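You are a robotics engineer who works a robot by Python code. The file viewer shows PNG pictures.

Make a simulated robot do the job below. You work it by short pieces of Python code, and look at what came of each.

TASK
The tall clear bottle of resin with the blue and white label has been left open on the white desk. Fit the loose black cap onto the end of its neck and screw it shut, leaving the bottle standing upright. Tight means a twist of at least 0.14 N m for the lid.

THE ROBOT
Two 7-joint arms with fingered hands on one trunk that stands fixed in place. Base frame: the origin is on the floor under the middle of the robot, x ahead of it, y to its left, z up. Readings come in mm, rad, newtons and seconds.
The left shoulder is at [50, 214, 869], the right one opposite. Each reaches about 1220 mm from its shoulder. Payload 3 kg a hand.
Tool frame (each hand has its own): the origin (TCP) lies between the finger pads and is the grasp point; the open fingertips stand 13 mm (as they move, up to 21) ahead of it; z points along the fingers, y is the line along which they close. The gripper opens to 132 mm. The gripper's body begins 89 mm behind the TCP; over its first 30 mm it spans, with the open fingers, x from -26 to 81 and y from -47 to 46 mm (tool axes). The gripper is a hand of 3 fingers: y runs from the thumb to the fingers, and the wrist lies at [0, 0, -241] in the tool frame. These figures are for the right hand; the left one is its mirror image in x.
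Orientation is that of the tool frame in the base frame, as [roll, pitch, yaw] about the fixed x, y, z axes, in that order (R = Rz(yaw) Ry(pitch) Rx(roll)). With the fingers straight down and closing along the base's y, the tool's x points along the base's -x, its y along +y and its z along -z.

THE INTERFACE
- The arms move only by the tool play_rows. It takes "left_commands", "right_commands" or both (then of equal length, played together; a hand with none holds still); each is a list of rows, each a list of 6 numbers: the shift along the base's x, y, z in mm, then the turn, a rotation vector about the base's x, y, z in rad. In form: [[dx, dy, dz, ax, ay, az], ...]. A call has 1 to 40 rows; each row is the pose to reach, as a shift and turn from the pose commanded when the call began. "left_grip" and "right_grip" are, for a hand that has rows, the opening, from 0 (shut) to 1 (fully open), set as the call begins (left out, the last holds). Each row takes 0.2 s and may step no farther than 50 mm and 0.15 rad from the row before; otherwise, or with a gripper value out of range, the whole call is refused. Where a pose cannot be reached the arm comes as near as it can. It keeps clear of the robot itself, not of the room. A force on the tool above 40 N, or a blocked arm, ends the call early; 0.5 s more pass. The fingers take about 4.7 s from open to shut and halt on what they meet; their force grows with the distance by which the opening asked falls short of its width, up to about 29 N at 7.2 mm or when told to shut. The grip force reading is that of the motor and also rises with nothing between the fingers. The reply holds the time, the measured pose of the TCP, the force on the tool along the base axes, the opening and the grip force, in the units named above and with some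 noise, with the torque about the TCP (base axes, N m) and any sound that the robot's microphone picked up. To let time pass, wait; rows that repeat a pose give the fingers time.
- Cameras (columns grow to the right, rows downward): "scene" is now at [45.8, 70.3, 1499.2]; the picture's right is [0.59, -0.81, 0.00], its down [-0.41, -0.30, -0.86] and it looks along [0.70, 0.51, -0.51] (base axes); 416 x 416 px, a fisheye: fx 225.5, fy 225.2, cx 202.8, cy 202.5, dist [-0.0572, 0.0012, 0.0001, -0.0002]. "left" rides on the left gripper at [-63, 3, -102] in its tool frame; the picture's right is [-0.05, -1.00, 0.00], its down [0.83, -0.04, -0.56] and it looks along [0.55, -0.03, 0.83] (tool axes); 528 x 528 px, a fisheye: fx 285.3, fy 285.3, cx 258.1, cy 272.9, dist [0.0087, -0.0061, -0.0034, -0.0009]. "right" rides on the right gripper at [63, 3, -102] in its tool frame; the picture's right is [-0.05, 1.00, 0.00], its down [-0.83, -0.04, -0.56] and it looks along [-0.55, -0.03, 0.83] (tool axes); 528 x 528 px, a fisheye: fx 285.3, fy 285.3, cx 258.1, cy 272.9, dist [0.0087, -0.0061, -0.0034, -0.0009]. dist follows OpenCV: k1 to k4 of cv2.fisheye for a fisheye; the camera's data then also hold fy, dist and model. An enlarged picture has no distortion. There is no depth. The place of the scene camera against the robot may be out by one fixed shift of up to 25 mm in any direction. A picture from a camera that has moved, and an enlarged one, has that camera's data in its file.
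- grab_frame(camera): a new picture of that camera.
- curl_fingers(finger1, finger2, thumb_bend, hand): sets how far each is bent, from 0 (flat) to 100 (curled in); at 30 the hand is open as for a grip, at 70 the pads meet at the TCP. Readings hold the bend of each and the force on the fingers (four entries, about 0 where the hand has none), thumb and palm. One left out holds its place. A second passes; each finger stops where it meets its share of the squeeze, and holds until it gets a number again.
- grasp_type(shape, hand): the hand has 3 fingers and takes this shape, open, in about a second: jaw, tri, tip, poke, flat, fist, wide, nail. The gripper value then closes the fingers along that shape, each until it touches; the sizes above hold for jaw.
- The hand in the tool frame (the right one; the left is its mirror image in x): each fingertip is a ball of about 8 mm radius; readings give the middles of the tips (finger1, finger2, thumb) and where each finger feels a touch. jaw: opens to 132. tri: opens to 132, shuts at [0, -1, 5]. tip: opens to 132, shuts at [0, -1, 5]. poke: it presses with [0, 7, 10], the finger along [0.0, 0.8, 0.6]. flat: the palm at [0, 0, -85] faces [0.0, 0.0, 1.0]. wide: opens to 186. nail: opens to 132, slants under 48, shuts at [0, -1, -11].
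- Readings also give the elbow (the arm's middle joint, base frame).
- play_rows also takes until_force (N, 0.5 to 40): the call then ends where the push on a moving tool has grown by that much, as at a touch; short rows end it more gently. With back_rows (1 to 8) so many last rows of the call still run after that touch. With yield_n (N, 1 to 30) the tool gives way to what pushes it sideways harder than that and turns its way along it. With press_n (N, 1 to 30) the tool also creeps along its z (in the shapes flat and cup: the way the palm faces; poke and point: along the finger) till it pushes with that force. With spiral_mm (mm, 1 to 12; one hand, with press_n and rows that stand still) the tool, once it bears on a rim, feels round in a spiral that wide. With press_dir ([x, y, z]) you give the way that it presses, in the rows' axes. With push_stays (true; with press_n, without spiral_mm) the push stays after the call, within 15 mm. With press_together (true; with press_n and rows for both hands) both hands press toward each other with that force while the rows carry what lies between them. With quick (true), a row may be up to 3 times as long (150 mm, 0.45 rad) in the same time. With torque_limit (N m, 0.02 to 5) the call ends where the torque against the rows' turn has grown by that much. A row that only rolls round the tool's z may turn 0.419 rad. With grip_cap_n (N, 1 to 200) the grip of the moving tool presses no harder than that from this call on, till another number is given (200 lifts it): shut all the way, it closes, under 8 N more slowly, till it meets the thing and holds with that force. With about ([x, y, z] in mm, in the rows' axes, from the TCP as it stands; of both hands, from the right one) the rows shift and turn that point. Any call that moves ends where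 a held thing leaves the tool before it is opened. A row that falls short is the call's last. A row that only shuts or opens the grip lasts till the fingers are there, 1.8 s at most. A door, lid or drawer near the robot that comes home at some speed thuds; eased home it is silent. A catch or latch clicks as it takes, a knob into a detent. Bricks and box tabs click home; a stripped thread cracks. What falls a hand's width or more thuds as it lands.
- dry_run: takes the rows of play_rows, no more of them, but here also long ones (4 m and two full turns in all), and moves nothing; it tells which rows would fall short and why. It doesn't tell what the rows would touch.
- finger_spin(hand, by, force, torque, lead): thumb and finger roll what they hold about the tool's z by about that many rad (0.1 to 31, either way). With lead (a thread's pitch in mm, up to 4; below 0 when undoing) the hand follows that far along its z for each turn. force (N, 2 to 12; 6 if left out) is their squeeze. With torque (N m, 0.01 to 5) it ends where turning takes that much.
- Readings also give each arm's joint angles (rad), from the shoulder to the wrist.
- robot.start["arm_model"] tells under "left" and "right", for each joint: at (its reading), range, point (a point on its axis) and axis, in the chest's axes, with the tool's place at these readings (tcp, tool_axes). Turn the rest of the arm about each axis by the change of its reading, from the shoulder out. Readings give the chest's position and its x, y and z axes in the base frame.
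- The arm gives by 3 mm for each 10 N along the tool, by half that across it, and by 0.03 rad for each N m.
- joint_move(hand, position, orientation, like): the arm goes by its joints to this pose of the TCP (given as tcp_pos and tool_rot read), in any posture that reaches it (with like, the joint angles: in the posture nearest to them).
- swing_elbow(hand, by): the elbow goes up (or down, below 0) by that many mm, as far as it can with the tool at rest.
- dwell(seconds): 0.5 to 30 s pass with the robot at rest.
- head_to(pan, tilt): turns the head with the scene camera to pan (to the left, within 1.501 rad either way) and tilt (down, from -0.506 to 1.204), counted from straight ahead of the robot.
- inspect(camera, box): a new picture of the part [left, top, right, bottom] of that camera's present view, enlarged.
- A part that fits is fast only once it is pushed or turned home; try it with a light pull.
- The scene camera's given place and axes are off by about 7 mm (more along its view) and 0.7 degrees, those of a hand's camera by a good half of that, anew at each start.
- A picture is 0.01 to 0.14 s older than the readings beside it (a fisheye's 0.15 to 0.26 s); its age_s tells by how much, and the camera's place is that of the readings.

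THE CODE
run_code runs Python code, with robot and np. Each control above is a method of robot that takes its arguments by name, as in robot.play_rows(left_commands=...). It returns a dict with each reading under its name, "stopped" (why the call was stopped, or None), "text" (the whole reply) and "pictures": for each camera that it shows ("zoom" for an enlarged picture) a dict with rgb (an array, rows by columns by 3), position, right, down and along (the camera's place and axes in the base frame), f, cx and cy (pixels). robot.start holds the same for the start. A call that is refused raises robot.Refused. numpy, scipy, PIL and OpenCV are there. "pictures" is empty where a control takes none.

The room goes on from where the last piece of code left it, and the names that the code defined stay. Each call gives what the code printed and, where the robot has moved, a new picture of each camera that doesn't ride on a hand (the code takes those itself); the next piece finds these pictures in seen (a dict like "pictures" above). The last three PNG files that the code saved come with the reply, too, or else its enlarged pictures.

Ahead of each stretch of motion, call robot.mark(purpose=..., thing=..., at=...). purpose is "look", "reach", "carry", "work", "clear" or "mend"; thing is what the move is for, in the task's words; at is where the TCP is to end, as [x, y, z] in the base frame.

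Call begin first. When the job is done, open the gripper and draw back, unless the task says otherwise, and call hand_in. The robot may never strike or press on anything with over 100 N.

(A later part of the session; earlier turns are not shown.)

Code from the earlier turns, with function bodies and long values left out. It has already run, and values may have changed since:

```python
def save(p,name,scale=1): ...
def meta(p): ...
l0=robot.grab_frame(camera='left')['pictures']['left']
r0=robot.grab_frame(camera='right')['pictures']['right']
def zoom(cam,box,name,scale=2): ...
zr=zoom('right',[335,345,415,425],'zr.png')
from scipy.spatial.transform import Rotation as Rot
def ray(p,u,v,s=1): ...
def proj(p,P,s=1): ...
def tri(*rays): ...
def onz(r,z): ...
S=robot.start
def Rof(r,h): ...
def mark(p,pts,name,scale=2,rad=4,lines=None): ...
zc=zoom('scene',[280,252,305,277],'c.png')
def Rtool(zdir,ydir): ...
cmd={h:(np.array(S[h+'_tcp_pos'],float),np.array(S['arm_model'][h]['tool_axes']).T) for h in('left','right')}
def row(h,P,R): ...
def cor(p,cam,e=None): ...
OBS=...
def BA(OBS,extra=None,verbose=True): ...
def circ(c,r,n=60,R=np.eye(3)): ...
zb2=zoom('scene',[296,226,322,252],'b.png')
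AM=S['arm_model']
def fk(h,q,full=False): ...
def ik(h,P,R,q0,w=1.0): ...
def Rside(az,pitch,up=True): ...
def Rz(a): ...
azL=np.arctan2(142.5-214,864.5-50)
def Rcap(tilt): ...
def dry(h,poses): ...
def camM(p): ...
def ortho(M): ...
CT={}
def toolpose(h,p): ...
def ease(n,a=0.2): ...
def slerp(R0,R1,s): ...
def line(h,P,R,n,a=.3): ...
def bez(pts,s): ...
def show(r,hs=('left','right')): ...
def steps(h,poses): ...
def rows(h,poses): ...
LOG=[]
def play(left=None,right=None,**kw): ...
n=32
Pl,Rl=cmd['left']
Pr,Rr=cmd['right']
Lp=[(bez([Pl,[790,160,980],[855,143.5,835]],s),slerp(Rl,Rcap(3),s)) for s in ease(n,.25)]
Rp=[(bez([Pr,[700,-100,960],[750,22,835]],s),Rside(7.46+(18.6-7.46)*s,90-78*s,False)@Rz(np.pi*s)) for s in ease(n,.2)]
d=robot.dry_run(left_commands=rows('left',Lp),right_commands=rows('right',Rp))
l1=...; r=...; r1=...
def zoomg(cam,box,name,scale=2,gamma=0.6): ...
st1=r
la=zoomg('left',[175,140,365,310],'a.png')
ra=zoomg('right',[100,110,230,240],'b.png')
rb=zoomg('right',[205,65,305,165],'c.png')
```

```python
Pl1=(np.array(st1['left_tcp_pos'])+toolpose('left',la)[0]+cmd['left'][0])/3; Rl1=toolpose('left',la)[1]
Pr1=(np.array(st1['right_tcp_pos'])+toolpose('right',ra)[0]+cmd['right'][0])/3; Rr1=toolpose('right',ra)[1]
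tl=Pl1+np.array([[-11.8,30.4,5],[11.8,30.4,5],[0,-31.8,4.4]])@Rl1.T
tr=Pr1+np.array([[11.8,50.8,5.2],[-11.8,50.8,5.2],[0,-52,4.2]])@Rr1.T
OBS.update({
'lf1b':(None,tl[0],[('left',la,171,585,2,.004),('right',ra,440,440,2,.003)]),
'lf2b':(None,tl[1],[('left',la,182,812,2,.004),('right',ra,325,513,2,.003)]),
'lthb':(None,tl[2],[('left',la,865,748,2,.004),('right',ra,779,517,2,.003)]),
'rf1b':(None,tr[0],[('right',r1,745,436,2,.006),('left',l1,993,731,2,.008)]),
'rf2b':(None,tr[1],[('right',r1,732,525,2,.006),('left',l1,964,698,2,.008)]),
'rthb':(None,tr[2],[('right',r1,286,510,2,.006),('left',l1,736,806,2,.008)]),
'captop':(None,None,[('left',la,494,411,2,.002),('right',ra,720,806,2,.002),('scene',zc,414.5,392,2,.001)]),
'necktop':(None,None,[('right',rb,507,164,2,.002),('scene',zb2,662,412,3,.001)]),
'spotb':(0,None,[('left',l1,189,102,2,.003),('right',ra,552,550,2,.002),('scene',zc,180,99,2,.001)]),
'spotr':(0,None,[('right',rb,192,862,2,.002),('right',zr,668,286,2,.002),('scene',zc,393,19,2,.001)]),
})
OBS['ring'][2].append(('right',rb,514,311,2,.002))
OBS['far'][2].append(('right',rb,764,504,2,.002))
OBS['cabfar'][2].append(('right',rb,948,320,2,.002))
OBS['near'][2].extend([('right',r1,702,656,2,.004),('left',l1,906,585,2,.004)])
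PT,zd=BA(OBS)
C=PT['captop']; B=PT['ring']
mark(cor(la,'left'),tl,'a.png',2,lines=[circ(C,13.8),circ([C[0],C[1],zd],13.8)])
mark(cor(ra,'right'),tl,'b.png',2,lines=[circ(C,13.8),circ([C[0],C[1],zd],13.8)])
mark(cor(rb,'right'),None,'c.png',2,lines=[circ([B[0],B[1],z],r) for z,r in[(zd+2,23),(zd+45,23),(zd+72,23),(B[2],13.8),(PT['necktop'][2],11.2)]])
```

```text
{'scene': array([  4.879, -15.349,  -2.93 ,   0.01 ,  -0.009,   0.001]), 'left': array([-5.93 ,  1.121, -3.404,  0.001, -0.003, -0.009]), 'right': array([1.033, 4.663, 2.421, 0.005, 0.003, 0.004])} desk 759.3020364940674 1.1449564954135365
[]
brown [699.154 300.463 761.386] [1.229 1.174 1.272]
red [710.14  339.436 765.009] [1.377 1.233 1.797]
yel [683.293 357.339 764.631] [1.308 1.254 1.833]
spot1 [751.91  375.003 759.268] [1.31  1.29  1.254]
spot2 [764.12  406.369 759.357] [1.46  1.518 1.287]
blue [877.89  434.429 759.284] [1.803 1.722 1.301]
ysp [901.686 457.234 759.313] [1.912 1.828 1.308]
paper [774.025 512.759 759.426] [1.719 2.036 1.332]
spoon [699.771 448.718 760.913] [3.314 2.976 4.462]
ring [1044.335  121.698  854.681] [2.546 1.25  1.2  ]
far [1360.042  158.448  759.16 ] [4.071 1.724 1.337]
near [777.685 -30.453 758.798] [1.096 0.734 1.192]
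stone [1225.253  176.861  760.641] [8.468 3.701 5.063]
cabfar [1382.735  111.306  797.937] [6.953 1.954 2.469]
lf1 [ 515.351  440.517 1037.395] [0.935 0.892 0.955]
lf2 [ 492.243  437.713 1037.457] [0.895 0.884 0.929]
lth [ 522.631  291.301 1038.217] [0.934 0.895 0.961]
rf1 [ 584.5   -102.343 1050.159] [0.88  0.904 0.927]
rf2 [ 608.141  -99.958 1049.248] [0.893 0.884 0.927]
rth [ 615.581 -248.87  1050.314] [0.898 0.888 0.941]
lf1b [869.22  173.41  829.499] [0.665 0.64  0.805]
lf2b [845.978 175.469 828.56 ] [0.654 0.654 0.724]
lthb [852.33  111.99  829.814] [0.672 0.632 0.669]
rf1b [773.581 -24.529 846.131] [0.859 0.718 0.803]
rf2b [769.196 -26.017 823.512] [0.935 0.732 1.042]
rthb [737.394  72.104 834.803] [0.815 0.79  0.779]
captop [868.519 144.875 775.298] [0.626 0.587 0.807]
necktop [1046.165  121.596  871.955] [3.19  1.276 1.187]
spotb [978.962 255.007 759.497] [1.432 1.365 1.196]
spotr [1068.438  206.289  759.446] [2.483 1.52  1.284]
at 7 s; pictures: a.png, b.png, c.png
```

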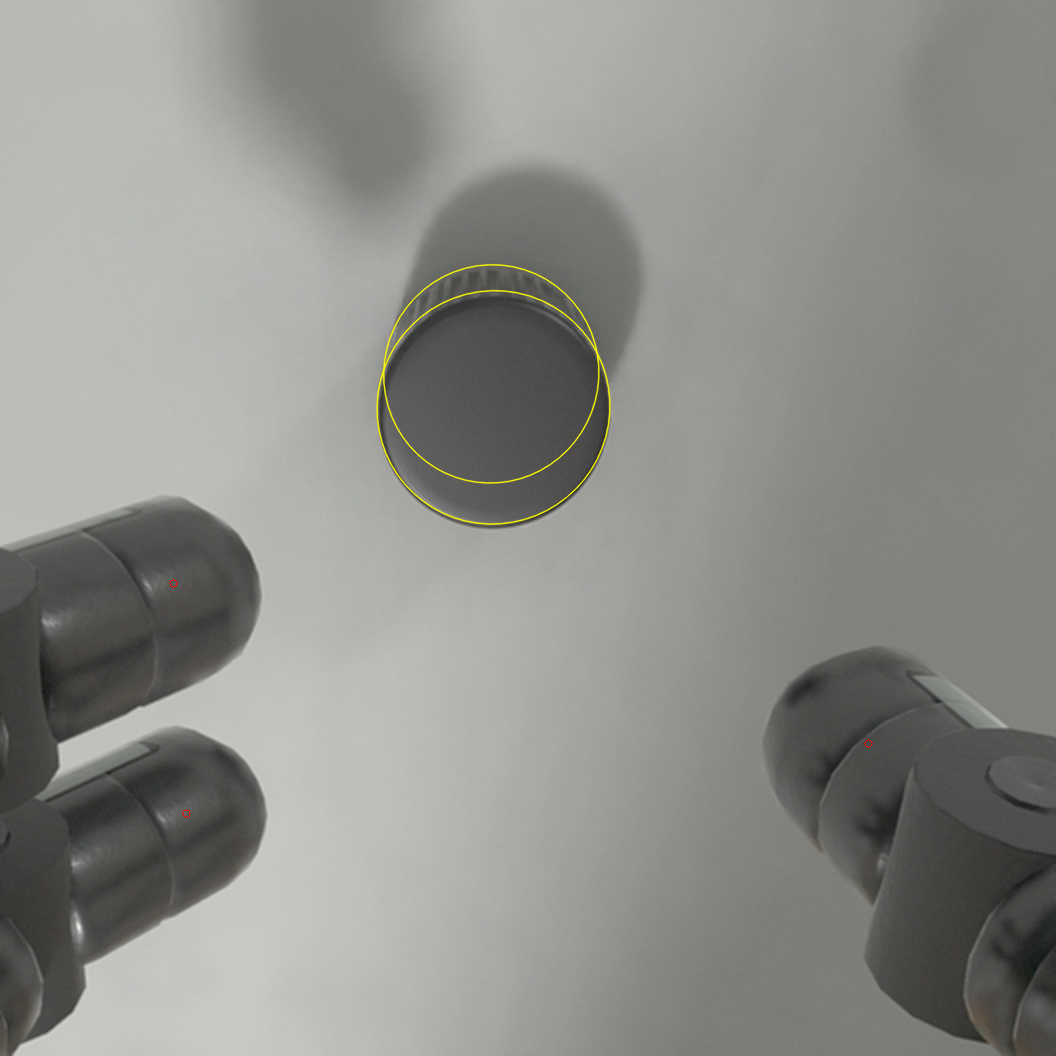

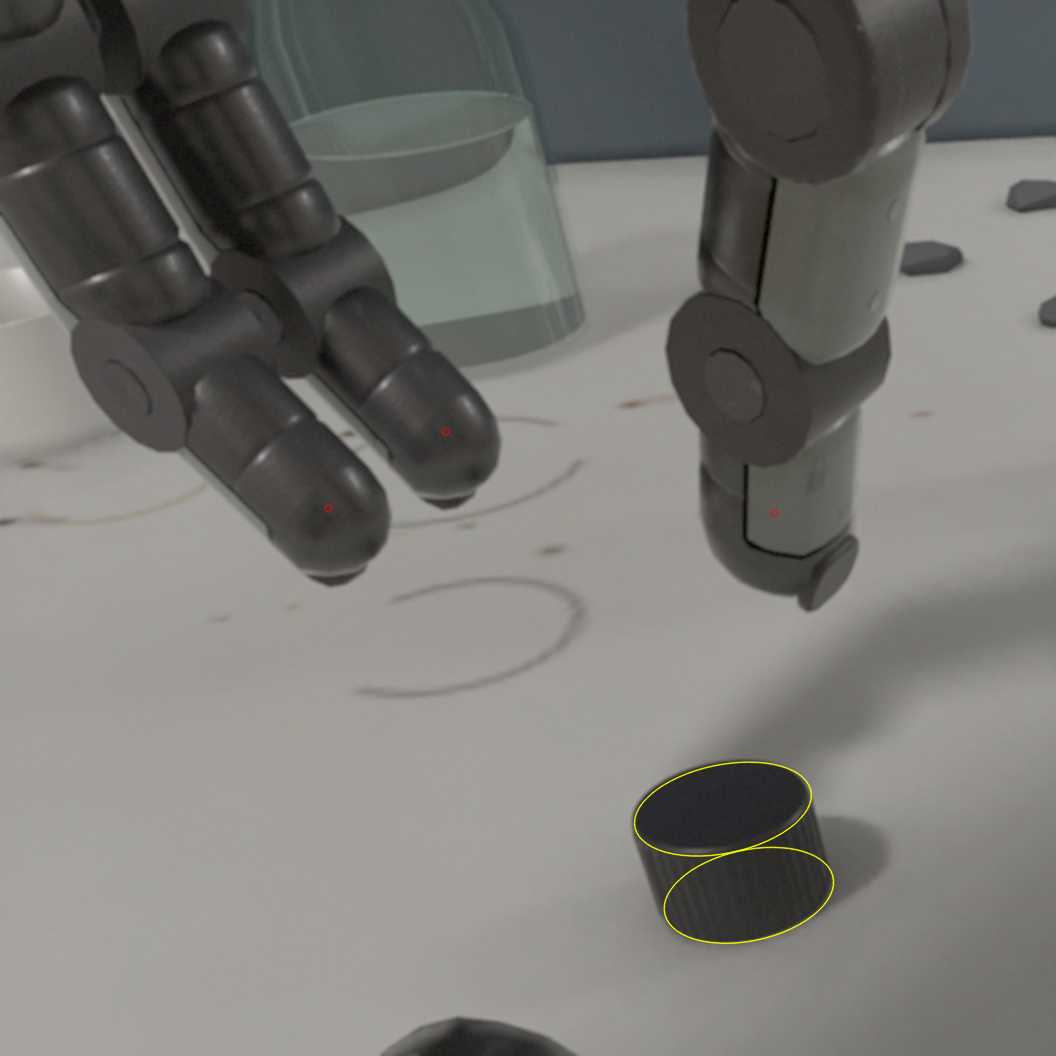

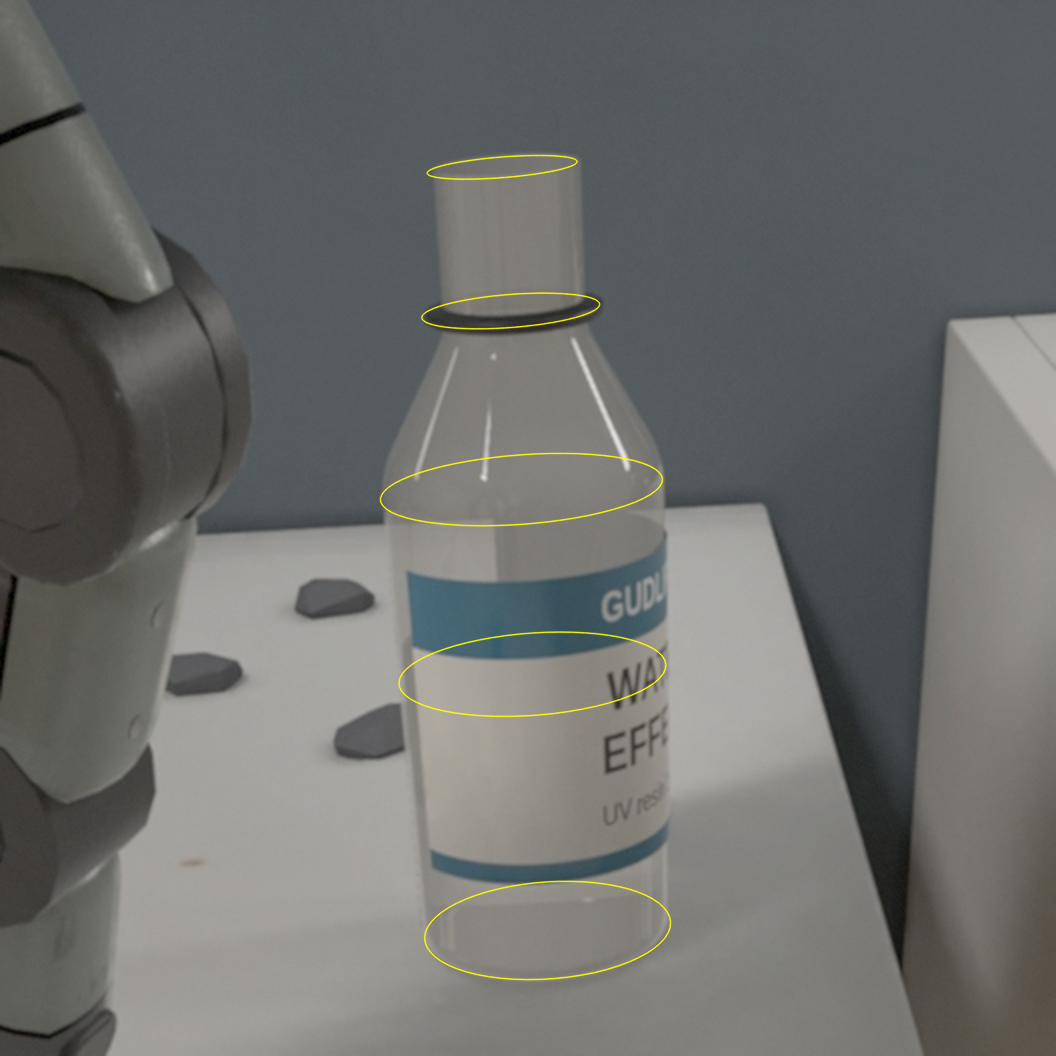

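```python
Rg=Rcap(3.5)
Pg=np.array([868.2,144.9,770.2])-Rg@np.array([0,1.8,5.0]); print(Pg)
Lp=line('left',Pg,Rg,12,.2)
print(dry('left',Lp))
robot.mark(purpose='reach',thing='the loose black cap',at=[float(x) for x in Pg])
r=play(Lp,until_force=4); show(r,['left'])
ra2=zoomg('right',[130,155,230,245],'b.png'); la2=zoomg('left',[195,175,355,335],'a.png')
if r['stopped'] is None and np.linalg.norm(np.array(r['left_tcp_pos'])-Pg)<2.5:
    r=play([cmd['left']],left_grip=0.0,grip_cap_n=20); show(r,['left'])
    ra3=zoomg('right',[130,155,230,245],'c.png')
```

```text
[867.739 143.134 775.191]
every row is in reach
t 10.1 stopped None
left {'tcp_pos': [868.2, 142.5, 775.2], 'tool_rot': [-3.141, 0.055, 3.051], 'wrist_force': [-0.6, -0.1, -0.2], 'wrist_torque': [0.01, 0.0, 0.0], 'grip_width': 44.0, 'grasp_force': 0.1, 'shape': 'jaw', 'bend': [56.0, 56.0, 57.0], 'finger forces': [0.0, 0.1, 0.0, 0.0, 0.0, 0.0], 'fingertips': [[-11.8, 30.2, 4.7], [11.7, 30.7, 5.1], [0.3, -32.0, 5.1]], 'joint angles': [0.054, 0.525, -0.096, -0.052, -0.003, 0.572, 1.618], 'elbow': [602.6, 176.5, 1077.1]}
{"left joints allow a turn about the tool's z of": [4.538, -1.396]}
t 11.8 stopped None
left {'tcp_pos': [868.1, 142.5, 775.1], 'tool_rot': [-3.141, 0.055, 3.051], 'wrist_force': [-0.2, 0.6, -0.1], 'mean force': [-0.17, -0.03, 0.23], 'wrist_torque': [0.01, -0.03, 0.02], 'grip_width': 18.1, 'grasp_force': 14.0, 'shape': 'jaw', 'bend': [64.0, 63.0, 65.0], 'finger forces': [6.5, 7.6, 0.1, 0.0, 13.3, 0.0], 'fingertips': [[-12.2, 17.4, 5.3], [12.5, 19.8, 4.8], [-0.1, -15.9, 3.8]], 'touch': [[-7.6, 14.0, 4.4], [8.0, 15.2, 6.0], [1.0, -9.8, 3.7]], 'joint angles': [0.054, 0.525, -0.096, -0.051, -0.003, 0.571, 1.618], 'elbow': [603.0, 181.1, 1078.1]}
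{"left joints allow a turn about the tool's z of": [4.538, -1.396]}
at 12 s; pictures: scene, b.png, a.png, c.png
```

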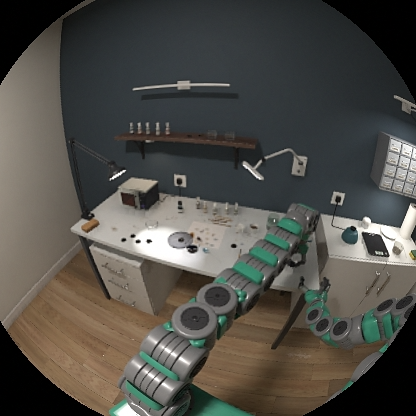

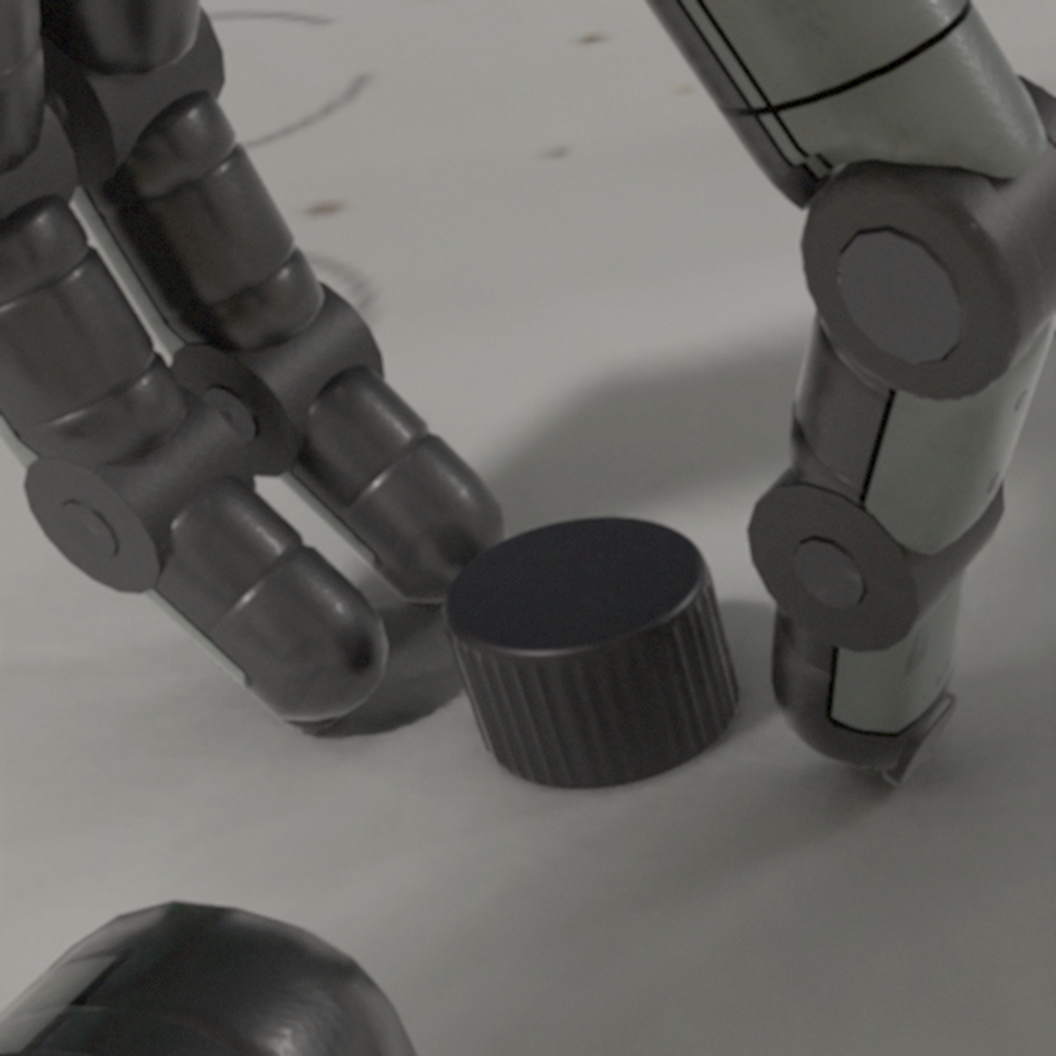

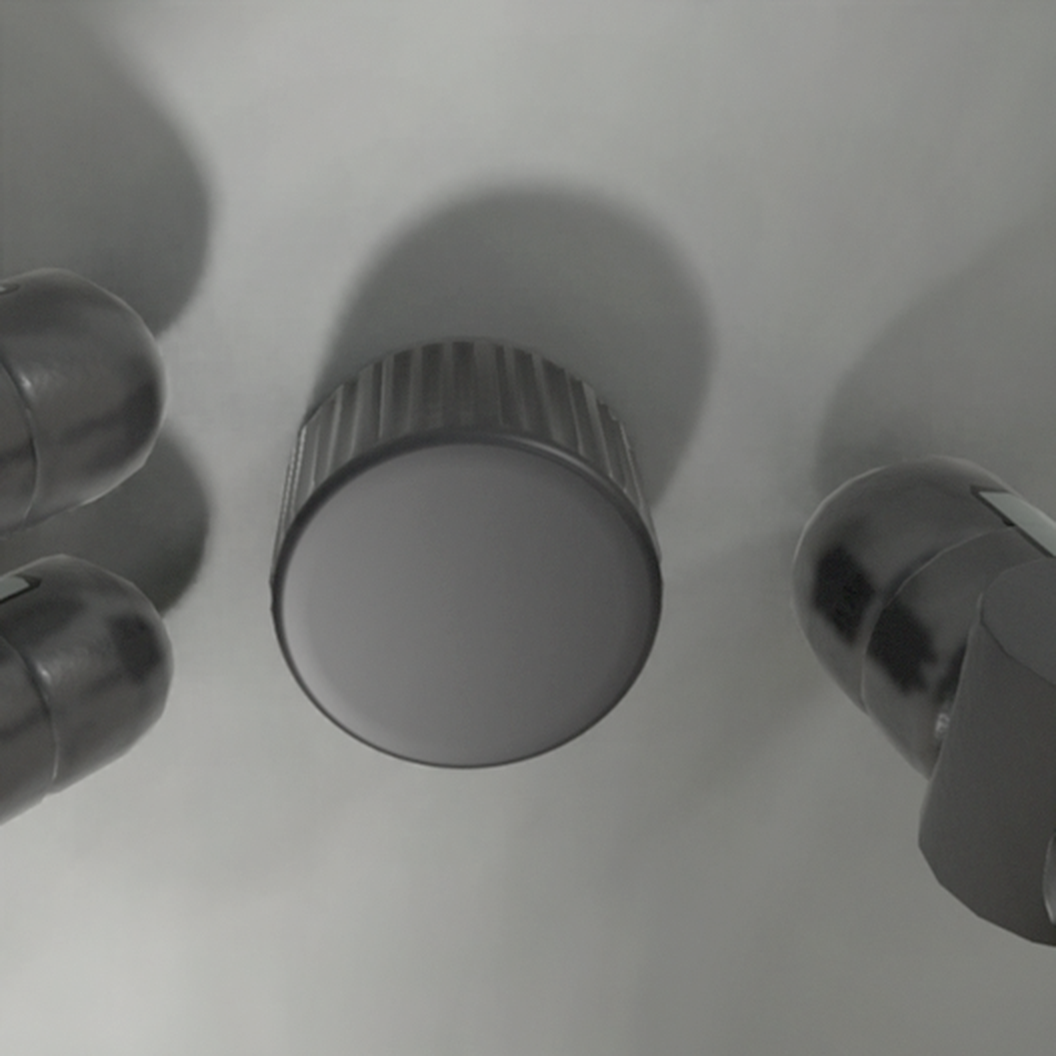

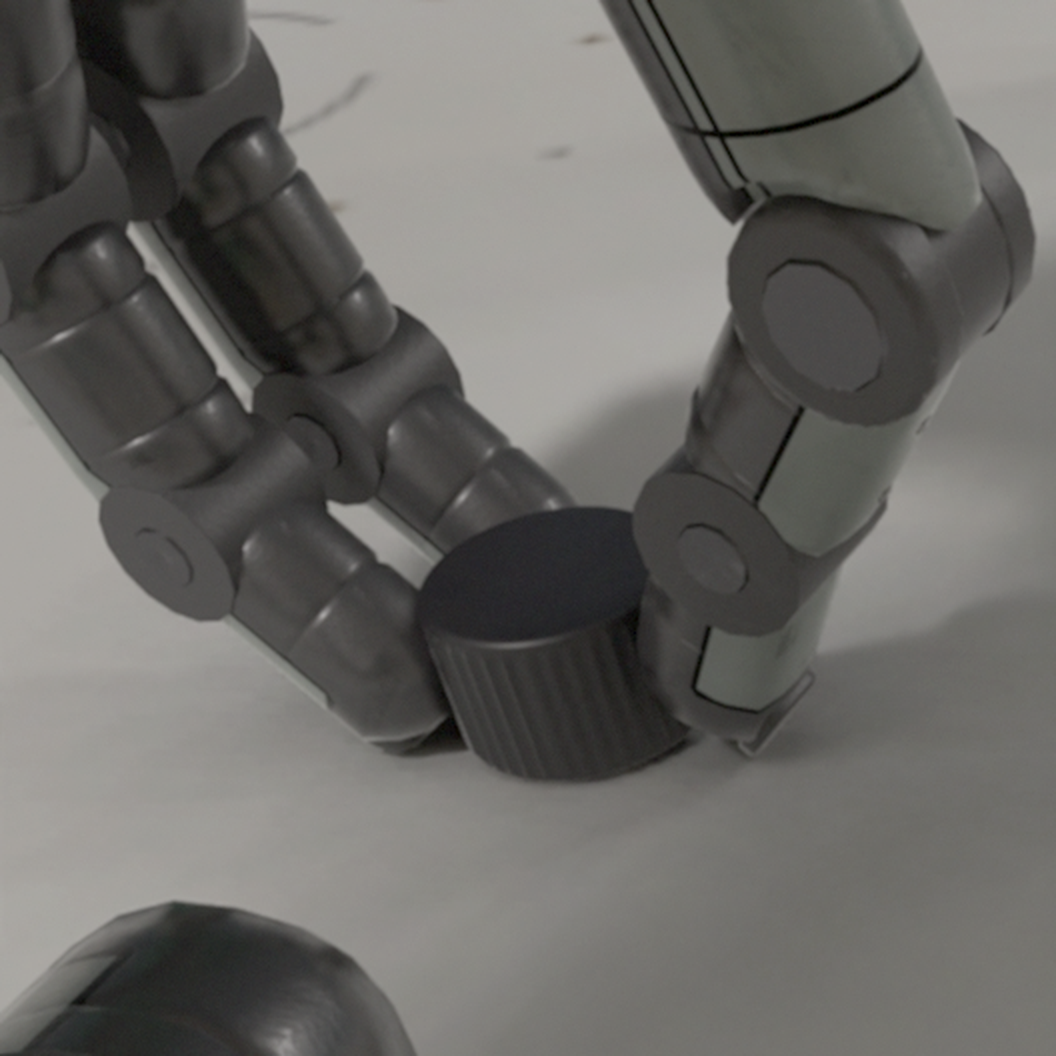

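```python
la3=zoomg('left',[195,175,355,335],'a.png')
Pw=np.array([775,220,935.]); 
Lp=[(bez([Pg,[855,146,860],Pw],s),Rz(1.27*s**1.3)@Rg) for s in ease(16,.25)]
Rb=Rside(18.6,12); Pb=np.array([1044.8,121.4,804.5])-Rb@np.array([0,0,3.])
P0=cmd['right'][0]
Rp=[cmd['right']]*6+[(bez([P0,[930,82.7,830],Pb],s),Rb) for s in ease(16,.35)]
Lp+= [Lp[-1]]*(len(Rp)-len(Lp))
print(steps('left',Lp),steps('right',Rp))
d=robot.dry_run(left_commands=rows('left',Lp),right_commands=rows('right',Rp)); print(d['text'])
if d['text'].startswith('every row'):
    robot.mark(purpose='reach',thing='the tall clear bottle of resin',at=[float(x) for x in Pb])
    r=play(Lp,Rp); show(r); st2=r
    la4=zoomg('left',[195,175,355,335],'b.png')
    r2=robot.grab_frame(camera='right')['pictures']['right']
    def bottle_lines(b,z0,R=np.eye(3)): return [circ(np.array([b[0],b[1],z0])+R@[0,0,z],rr,R=R) for z,rr in[(2,22.7),(45,22.7),(72,22.7),(95.2,13.7),(112.5,11)]]
    mark(cor(r2,'right'),None,'c.png',2,lines=bottle_lines([1044.8,121.4],759.5))
```

```text
(np.float64(19.57347917688747), 0.12825857192713233) (np.float64(32.30818391611164), 1.1443916996305594e-16)
every row is in reach
left fingertips at the last pose, as now bent (base frame): [[763.0, 238.0, 931.0], [753.0, 216.0, 929.0], [790.0, 214.0, 931.0]]
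right fingertips at the last pose, as now bent (base frame): [[1066.0, 75.0, 816.0], [1061.0, 73.0, 792.0], [1029.0, 171.0, 805.0]]
t 16.7 stopped None
left {'tcp_pos': [775.1, 219.6, 936.0], 'tool_rot': [-3.14, 0.059, -1.96], 'wrist_force': [-0.4, -0.1, 0.3], 'wrist_torque': [-0.05, -0.01, 0.0], 'grip_width': 18.3, 'grasp_force': 19.7, 'shape': 'jaw', 'bend': [65.0, 63.0, 65.0], 'finger forces': [8.8, 10.8, 0.0, 0.0, 18.3, 0.1], 'fingertips': [[-12.5, 16.7, 4.9], [12.5, 19.8, 4.8], [-0.1, -15.9, 3.8]], 'touch': [[-8.1, 13.2, 3.8], [9.3, 14.9, 4.7], [0.9, -9.8, 4.7]], 'joint angles': [-0.091, 0.326, 0.049, 0.148, -0.11, 0.517, 2.763], 'elbow': [523.6, 201.1, 1276.8]}
right {'tcp_pos': [1041.3, 119.7, 806.8], 'tool_rot': [-3.138, -1.36, 0.327], 'wrist_force': [-0.7, -0.8, -0.2], 'wrist_torque': [-0.01, 0.02, 0.01], 'grip_width': 83.9, 'grasp_force': 0.2, 'shape': 'jaw', 'bend': [44.0, 44.0, 45.0], 'finger forces': [0.1, 0.0, 0.0, 0.0, 0.0, 0.0], 'fingertips': [[11.9, 51.2, 6.0], [-11.3, 51.1, 6.2], [-1.0, -51.9, 4.2]], 'joint angles': [-0.564, 0.546, 0.166, 0.106, -0.333, -0.099, 1.894], 'elbow': [558.4, -21.9, 975.9]}
{"left joints allow a turn about the tool's z of": [5.934, -0.175], "right joints allow a turn about the tool's z of": [3.316, -6.283]}
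at 17 s; pictures: scene, a.png, b.png, c.png
```

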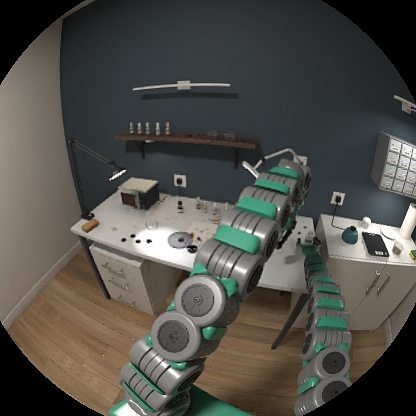

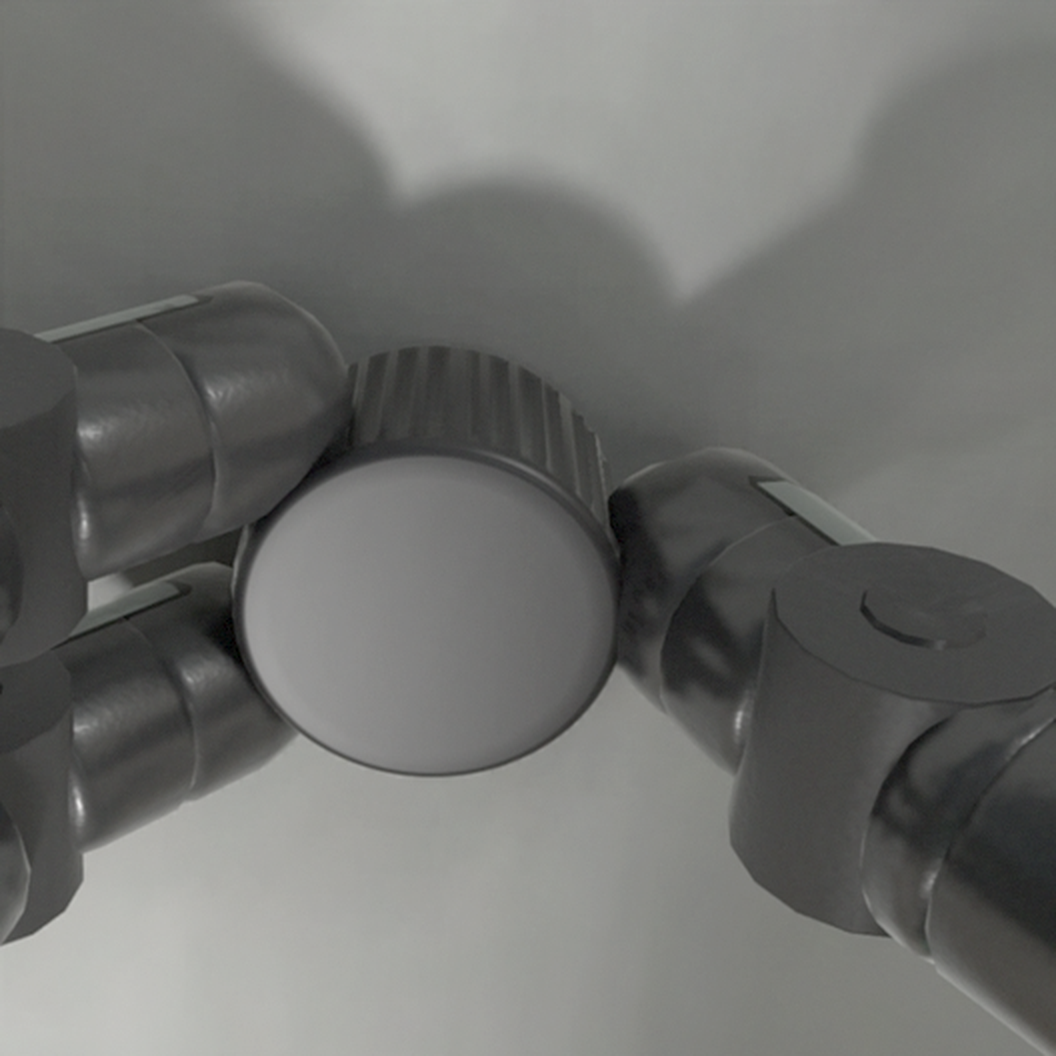

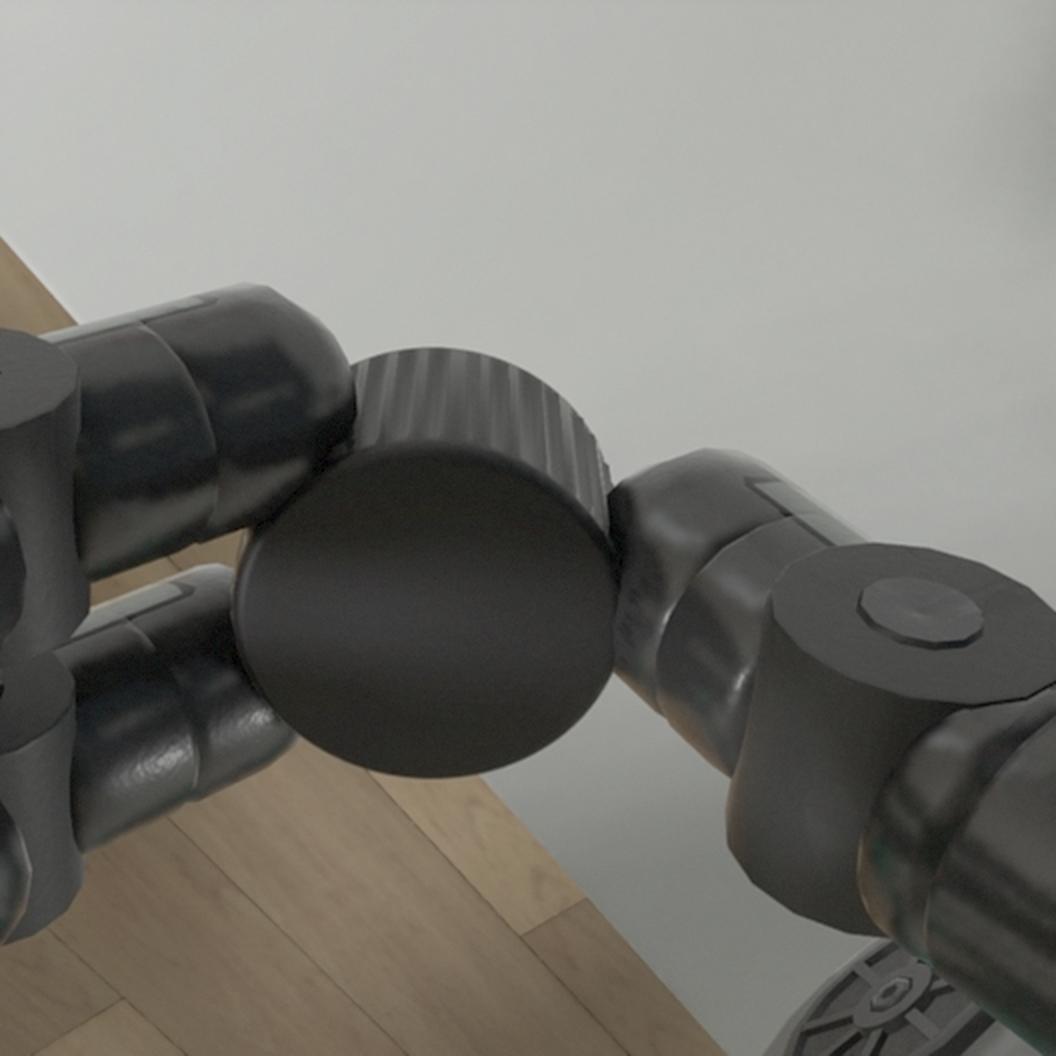

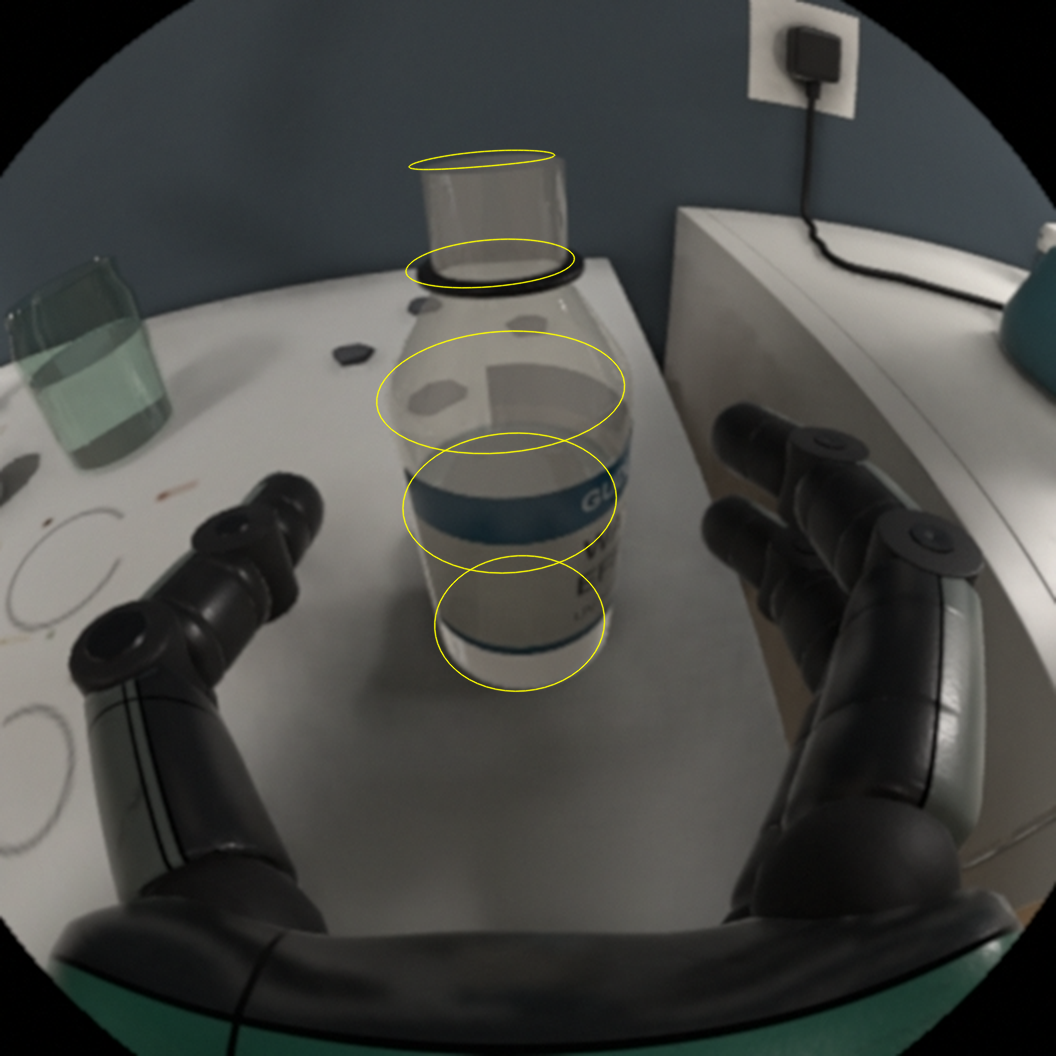

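```python
rb2=zoomg('right',[175,65,325,215],'a.png')
r=play(right=[cmd['right']]*11,right_grip=0.0,grip_cap_n=18); show(r,['right']); st3=r
r3=robot.grab_frame(camera='right')['pictures']['right']
rb3=zoomg('right',[175,65,325,215],'b.png')
mark(cor(r3,'right'),None,'c.png',2,lines=bottle_lines([1046.3,120.2],759.5))
```

```text
t 21.0 stopped None
right {'tcp_pos': [1041.7, 118.9, 806.4], 'tool_rot': [-3.14, -1.358, 0.328], 'wrist_force': [0.0, 0.5, 0.2], 'mean force': [-0.01, -0.07, 0.0], 'wrist_torque': [-0.03, 0.0, -0.01], 'grip_width': 39.2, 'grasp_force': 17.3, 'shape': 'jaw', 'bend': [58.0, 59.0, 57.0], 'finger forces': [8.7, 8.5, 0.0, 0.1, 17.0, 0.1], 'fingertips': [[12.6, 26.7, 5.2], [-12.8, 27.2, 5.5], [0.0, -28.7, 4.1]], 'touch': [[12.6, 22.0, 5.8], [-10.5, 20.7, 6.0], [0.2, -23.5, 3.3]], 'joint angles': [-0.564, 0.548, 0.166, 0.106, -0.333, -0.099, 1.894], 'elbow': [558.4, -21.9, 975.9]}
{"right joints allow a turn about the tool's z of": [3.316, -6.283]}
at 21 s; pictures: scene, a.png, b.png, c.png
```

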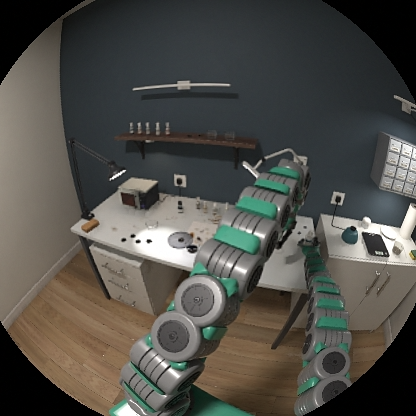

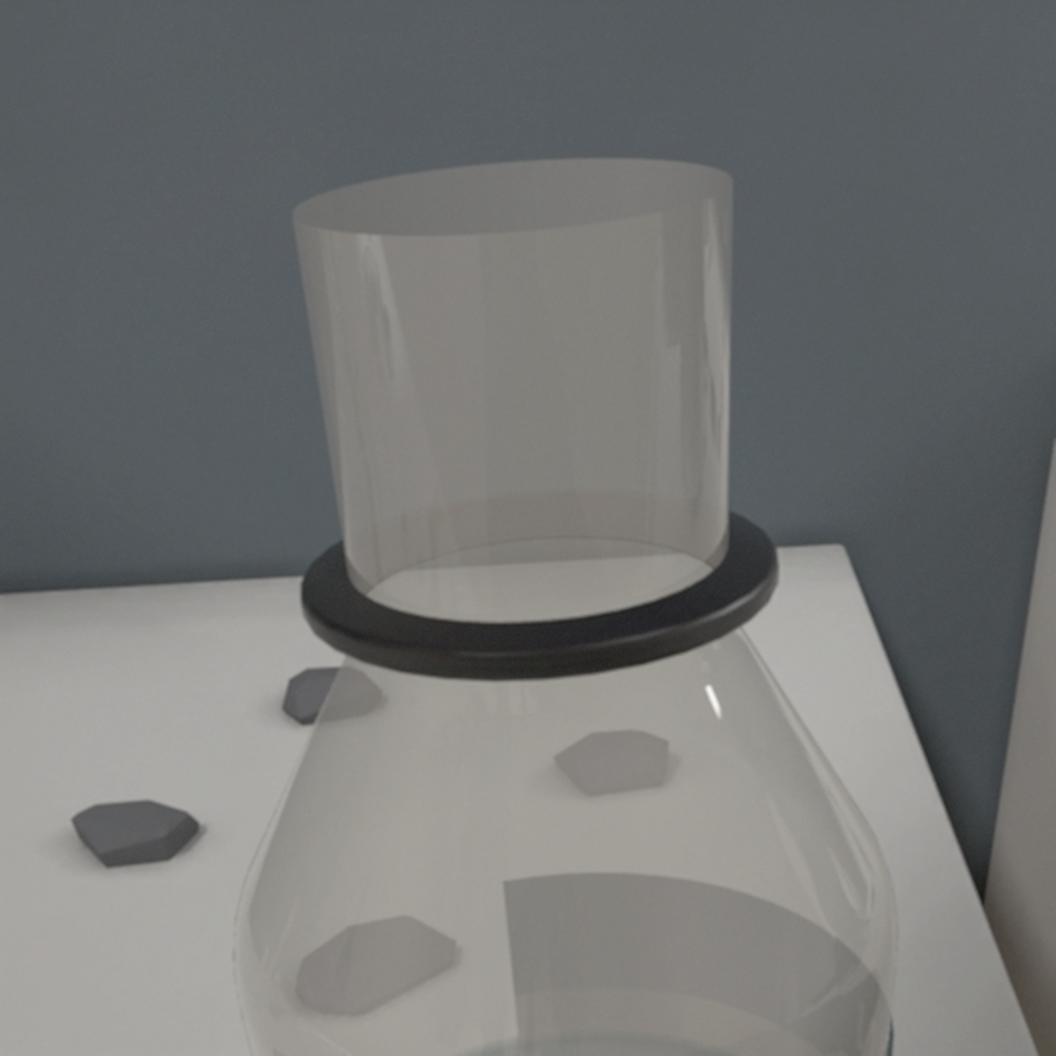

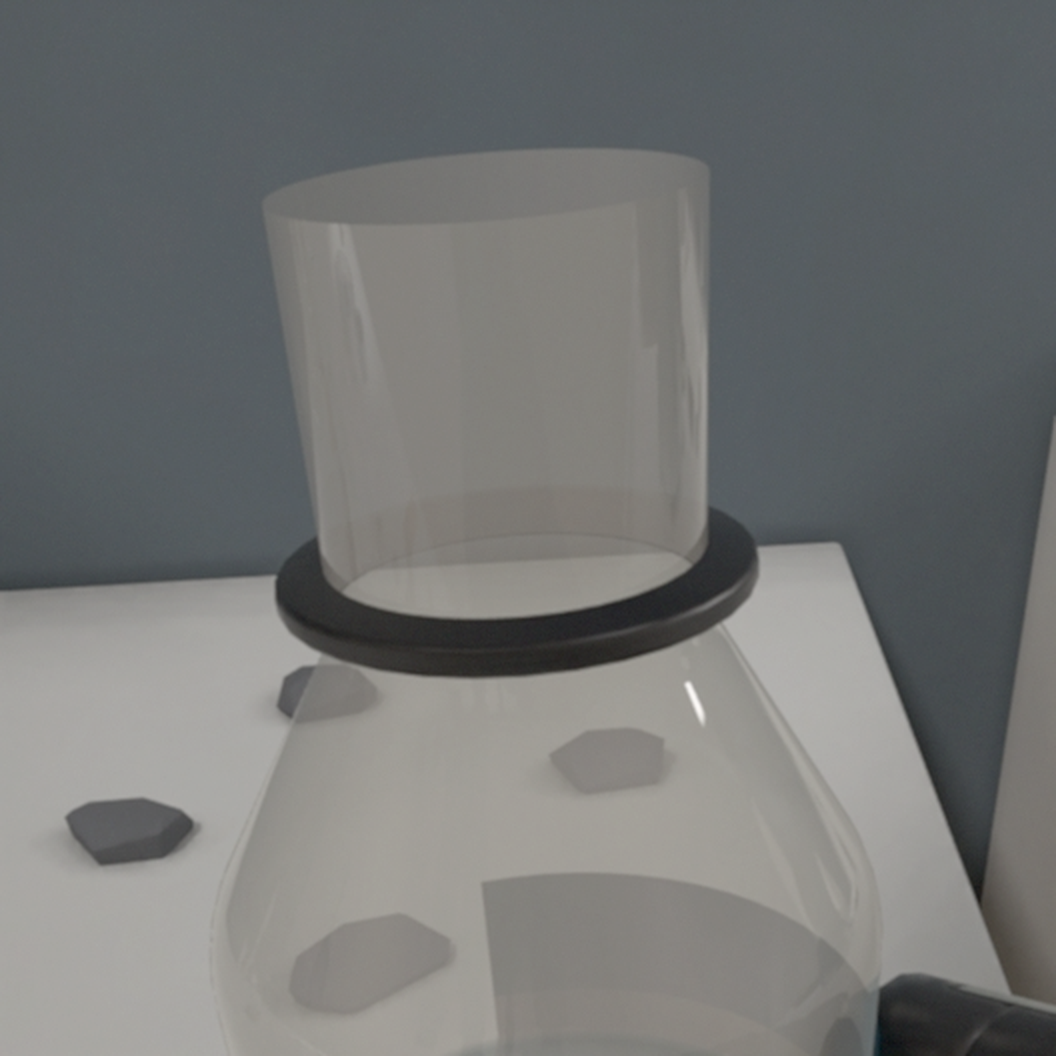

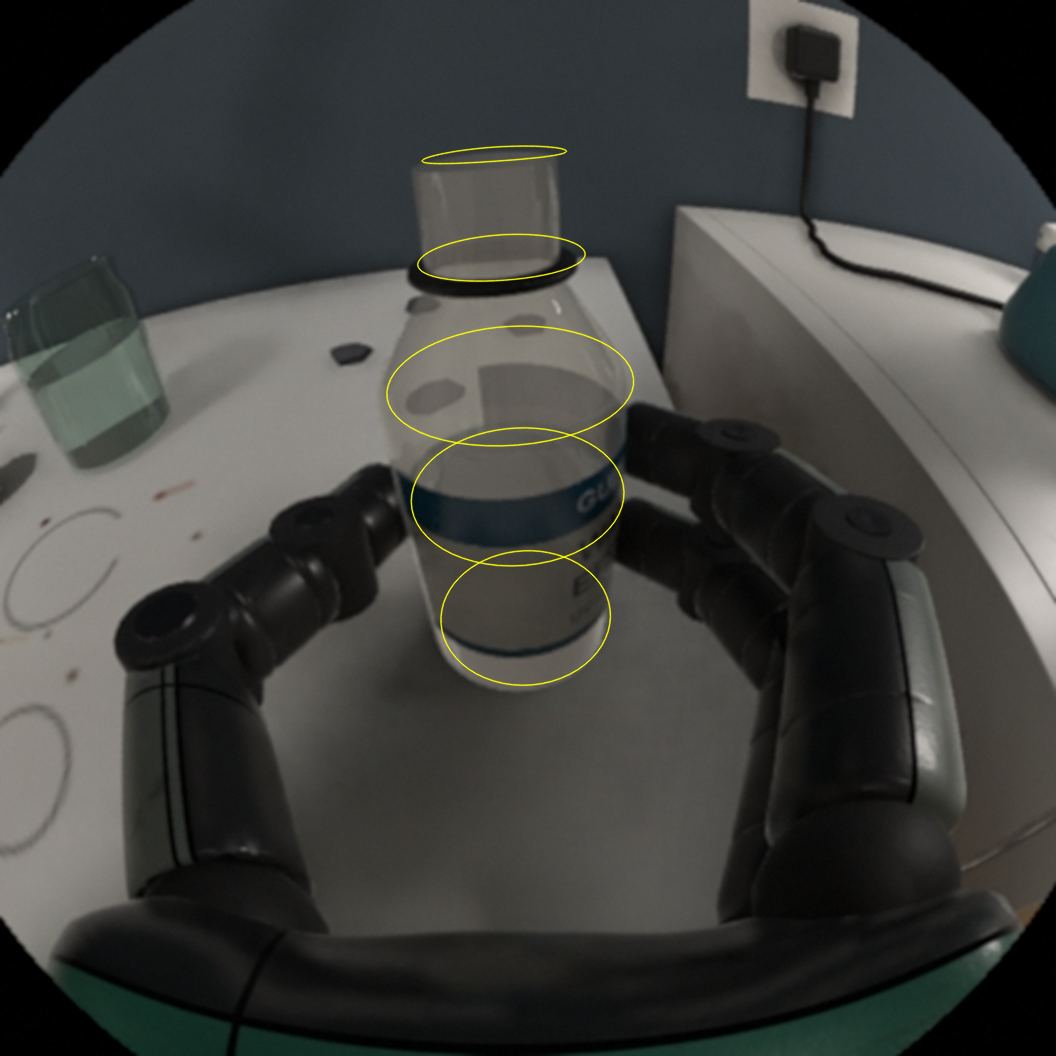

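```python
bt=np.array([0,0.3,3.0])   # bottle axis point in right tool frame
Rb2=Rside(27,12); W=np.array([787.,135.])
Pb2=np.r_[W,804.5]-Rb2@bt
ss=ease(20,.35)
Rp=[(bez([Pb,Pb+[0,0,26],Pb2+[0,0,22],Pb2+[0,0,5]],s),slerp(Rb,Rb2,3*s*s-2*s**3)) for s in np.linspace(0,1,19)[1:]]
print(steps('right',Rp),np.array([p for p,_ in Rp])[:,2])
d=robot.dry_run(right_commands=rows('right',Rp)); print(d['text'])
if d['text'].startswith('every row'):
    robot.mark(purpose='carry',thing='the tall clear bottle of resin',at=[float(x) for x in Pb2])
    r=play(right=Rp); show(r,['right'])
    if r['stopped'] is None:
        r=play(right=[(Pb2+[0,0,z],Rb2) for z in (3.5,2,1,0,-.7,-1.4,-2.1,-2.8,-3.5)],until_force=2.5); show(r); st4=r
    rb4=zoomg('right',[175,65,325,215],'a.png')
    r4=robot.grab_frame(camera='right')['pictures']['right']; l4=robot.grab_frame(camera='left')['pictures']['left']
    mark(cor(r4,'right'),None,'b.png',2,lines=bottle_lines(W,759.5)); mark(cor(l4,'left'),None,'c.png',2,lines=bottle_lines(W,759.5))
```

```text
(np.float64(21.422982662650043), 0.012167027789623006) [809.182 812.703 815.702 818.199 820.21  821.753 822.846 823.505 823.749 823.594 823.059 822.161 820.917 819.345 817.462 815.286 812.834 810.124]
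every row is in reach
right fingertips at the last pose, as now bent (base frame): [[803.0, 113.0, 821.0], [798.0, 111.0, 798.0], [774.0, 162.0, 810.0]]
t 24.9 stopped None
right {'tcp_pos': [784.5, 134.5, 809.0], 'tool_rot': [3.135, -1.361, 0.478], 'wrist_force': [0.3, -0.5, -1.3], 'wrist_torque': [0.01, -0.02, 0.02], 'grip_width': 38.9, 'grasp_force': 18.0, 'shape': 'jaw', 'bend': [58.0, 59.0, 58.0], 'finger forces': [8.5, 8.5, 0.0, 0.0, 17.0, 0.0], 'fingertips': [[12.6, 26.7, 5.2], [-12.8, 27.2, 5.5], [0.0, -28.7, 4.1]], 'touch': [[11.9, 21.4, 5.9], [-10.5, 21.0, 6.2], [0.3, -23.4, 2.6]], 'joint angles': [-0.688, 0.339, 0.419, 0.469, -0.443, -0.365, 1.234], 'elbow': [473.8, -100.2, 1087.9]}
{"right joints allow a turn about the tool's z of": [1.745, -5.061]}
resync right
t 27.0 stopped stopped in row 8 (right hand): the force on the tool changed by as much as was asked; the commanded pose now lies on the row's line, as far along as the tool got
left {'tcp_pos': [775.1, 219.7, 936.0], 'tool_rot': [-3.14, 0.059, -1.96], 'wrist_force': [-0.3, 0.1, -0.4], 'wrist_torque': [-0.03, 0.01, -0.01], 'grip_width': 18.3, 'grasp_force': 19.8, 'shape': 'jaw', 'bend': [65.0, 64.0, 65.0], 'finger forces': [8.4, 11.4, 0.0, 0.0, 18.4, 0.1], 'fingertips': [[-11.7, 16.9, 4.0], [12.5, 19.8, 4.8], [-0.1, -15.9, 3.8]], 'touch': [[-8.0, 13.1, 3.0], [8.7, 14.5, 4.6], [1.1, -9.6, 4.0]], 'joint angles': [-0.091, 0.326, 0.049, 0.148, -0.11, 0.517, 2.763], 'elbow': [523.6, 201.1, 1276.8]}
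right {'tcp_pos': [783.7, 134.1, 805.8], 'tool_rot': [3.137, -1.361, 0.476], 'wrist_force': [-0.8, -0.9, 0.8], 'wrist_torque': [-0.01, -0.04, -0.01], 'grip_width': 38.9, 'grasp_force': 18.4, 'shape': 'jaw', 'bend': [58.0, 59.0, 58.0], 'finger forces': [8.5, 8.5, 0.0, 0.0, 17.0, 0.1], 'fingertips': [[12.6, 26.7, 5.2], [-12.8, 27.2, 5.5], [0.0, -28.7, 4.1]], 'touch': [[10.9, 22.5, 6.0], [-11.1, 21.5, 6.1], [-0.2, -22.8, 3.5]], 'joint angles': [-0.689, 0.342, 0.419, 0.469, -0.445, -0.368, 1.239], 'elbow': [471.6, -96.2, 1085.5]}
{"right joints allow a turn about the tool's z of": [1.745, -4.887], 'stopped in row 8 (right hand)': "the force on the tool changed by as much as was asked; the commanded pose now lies on the row's line, as far along as the tool got"}
at 27 s; pictures: scene, a.png, b.png, c.png
```

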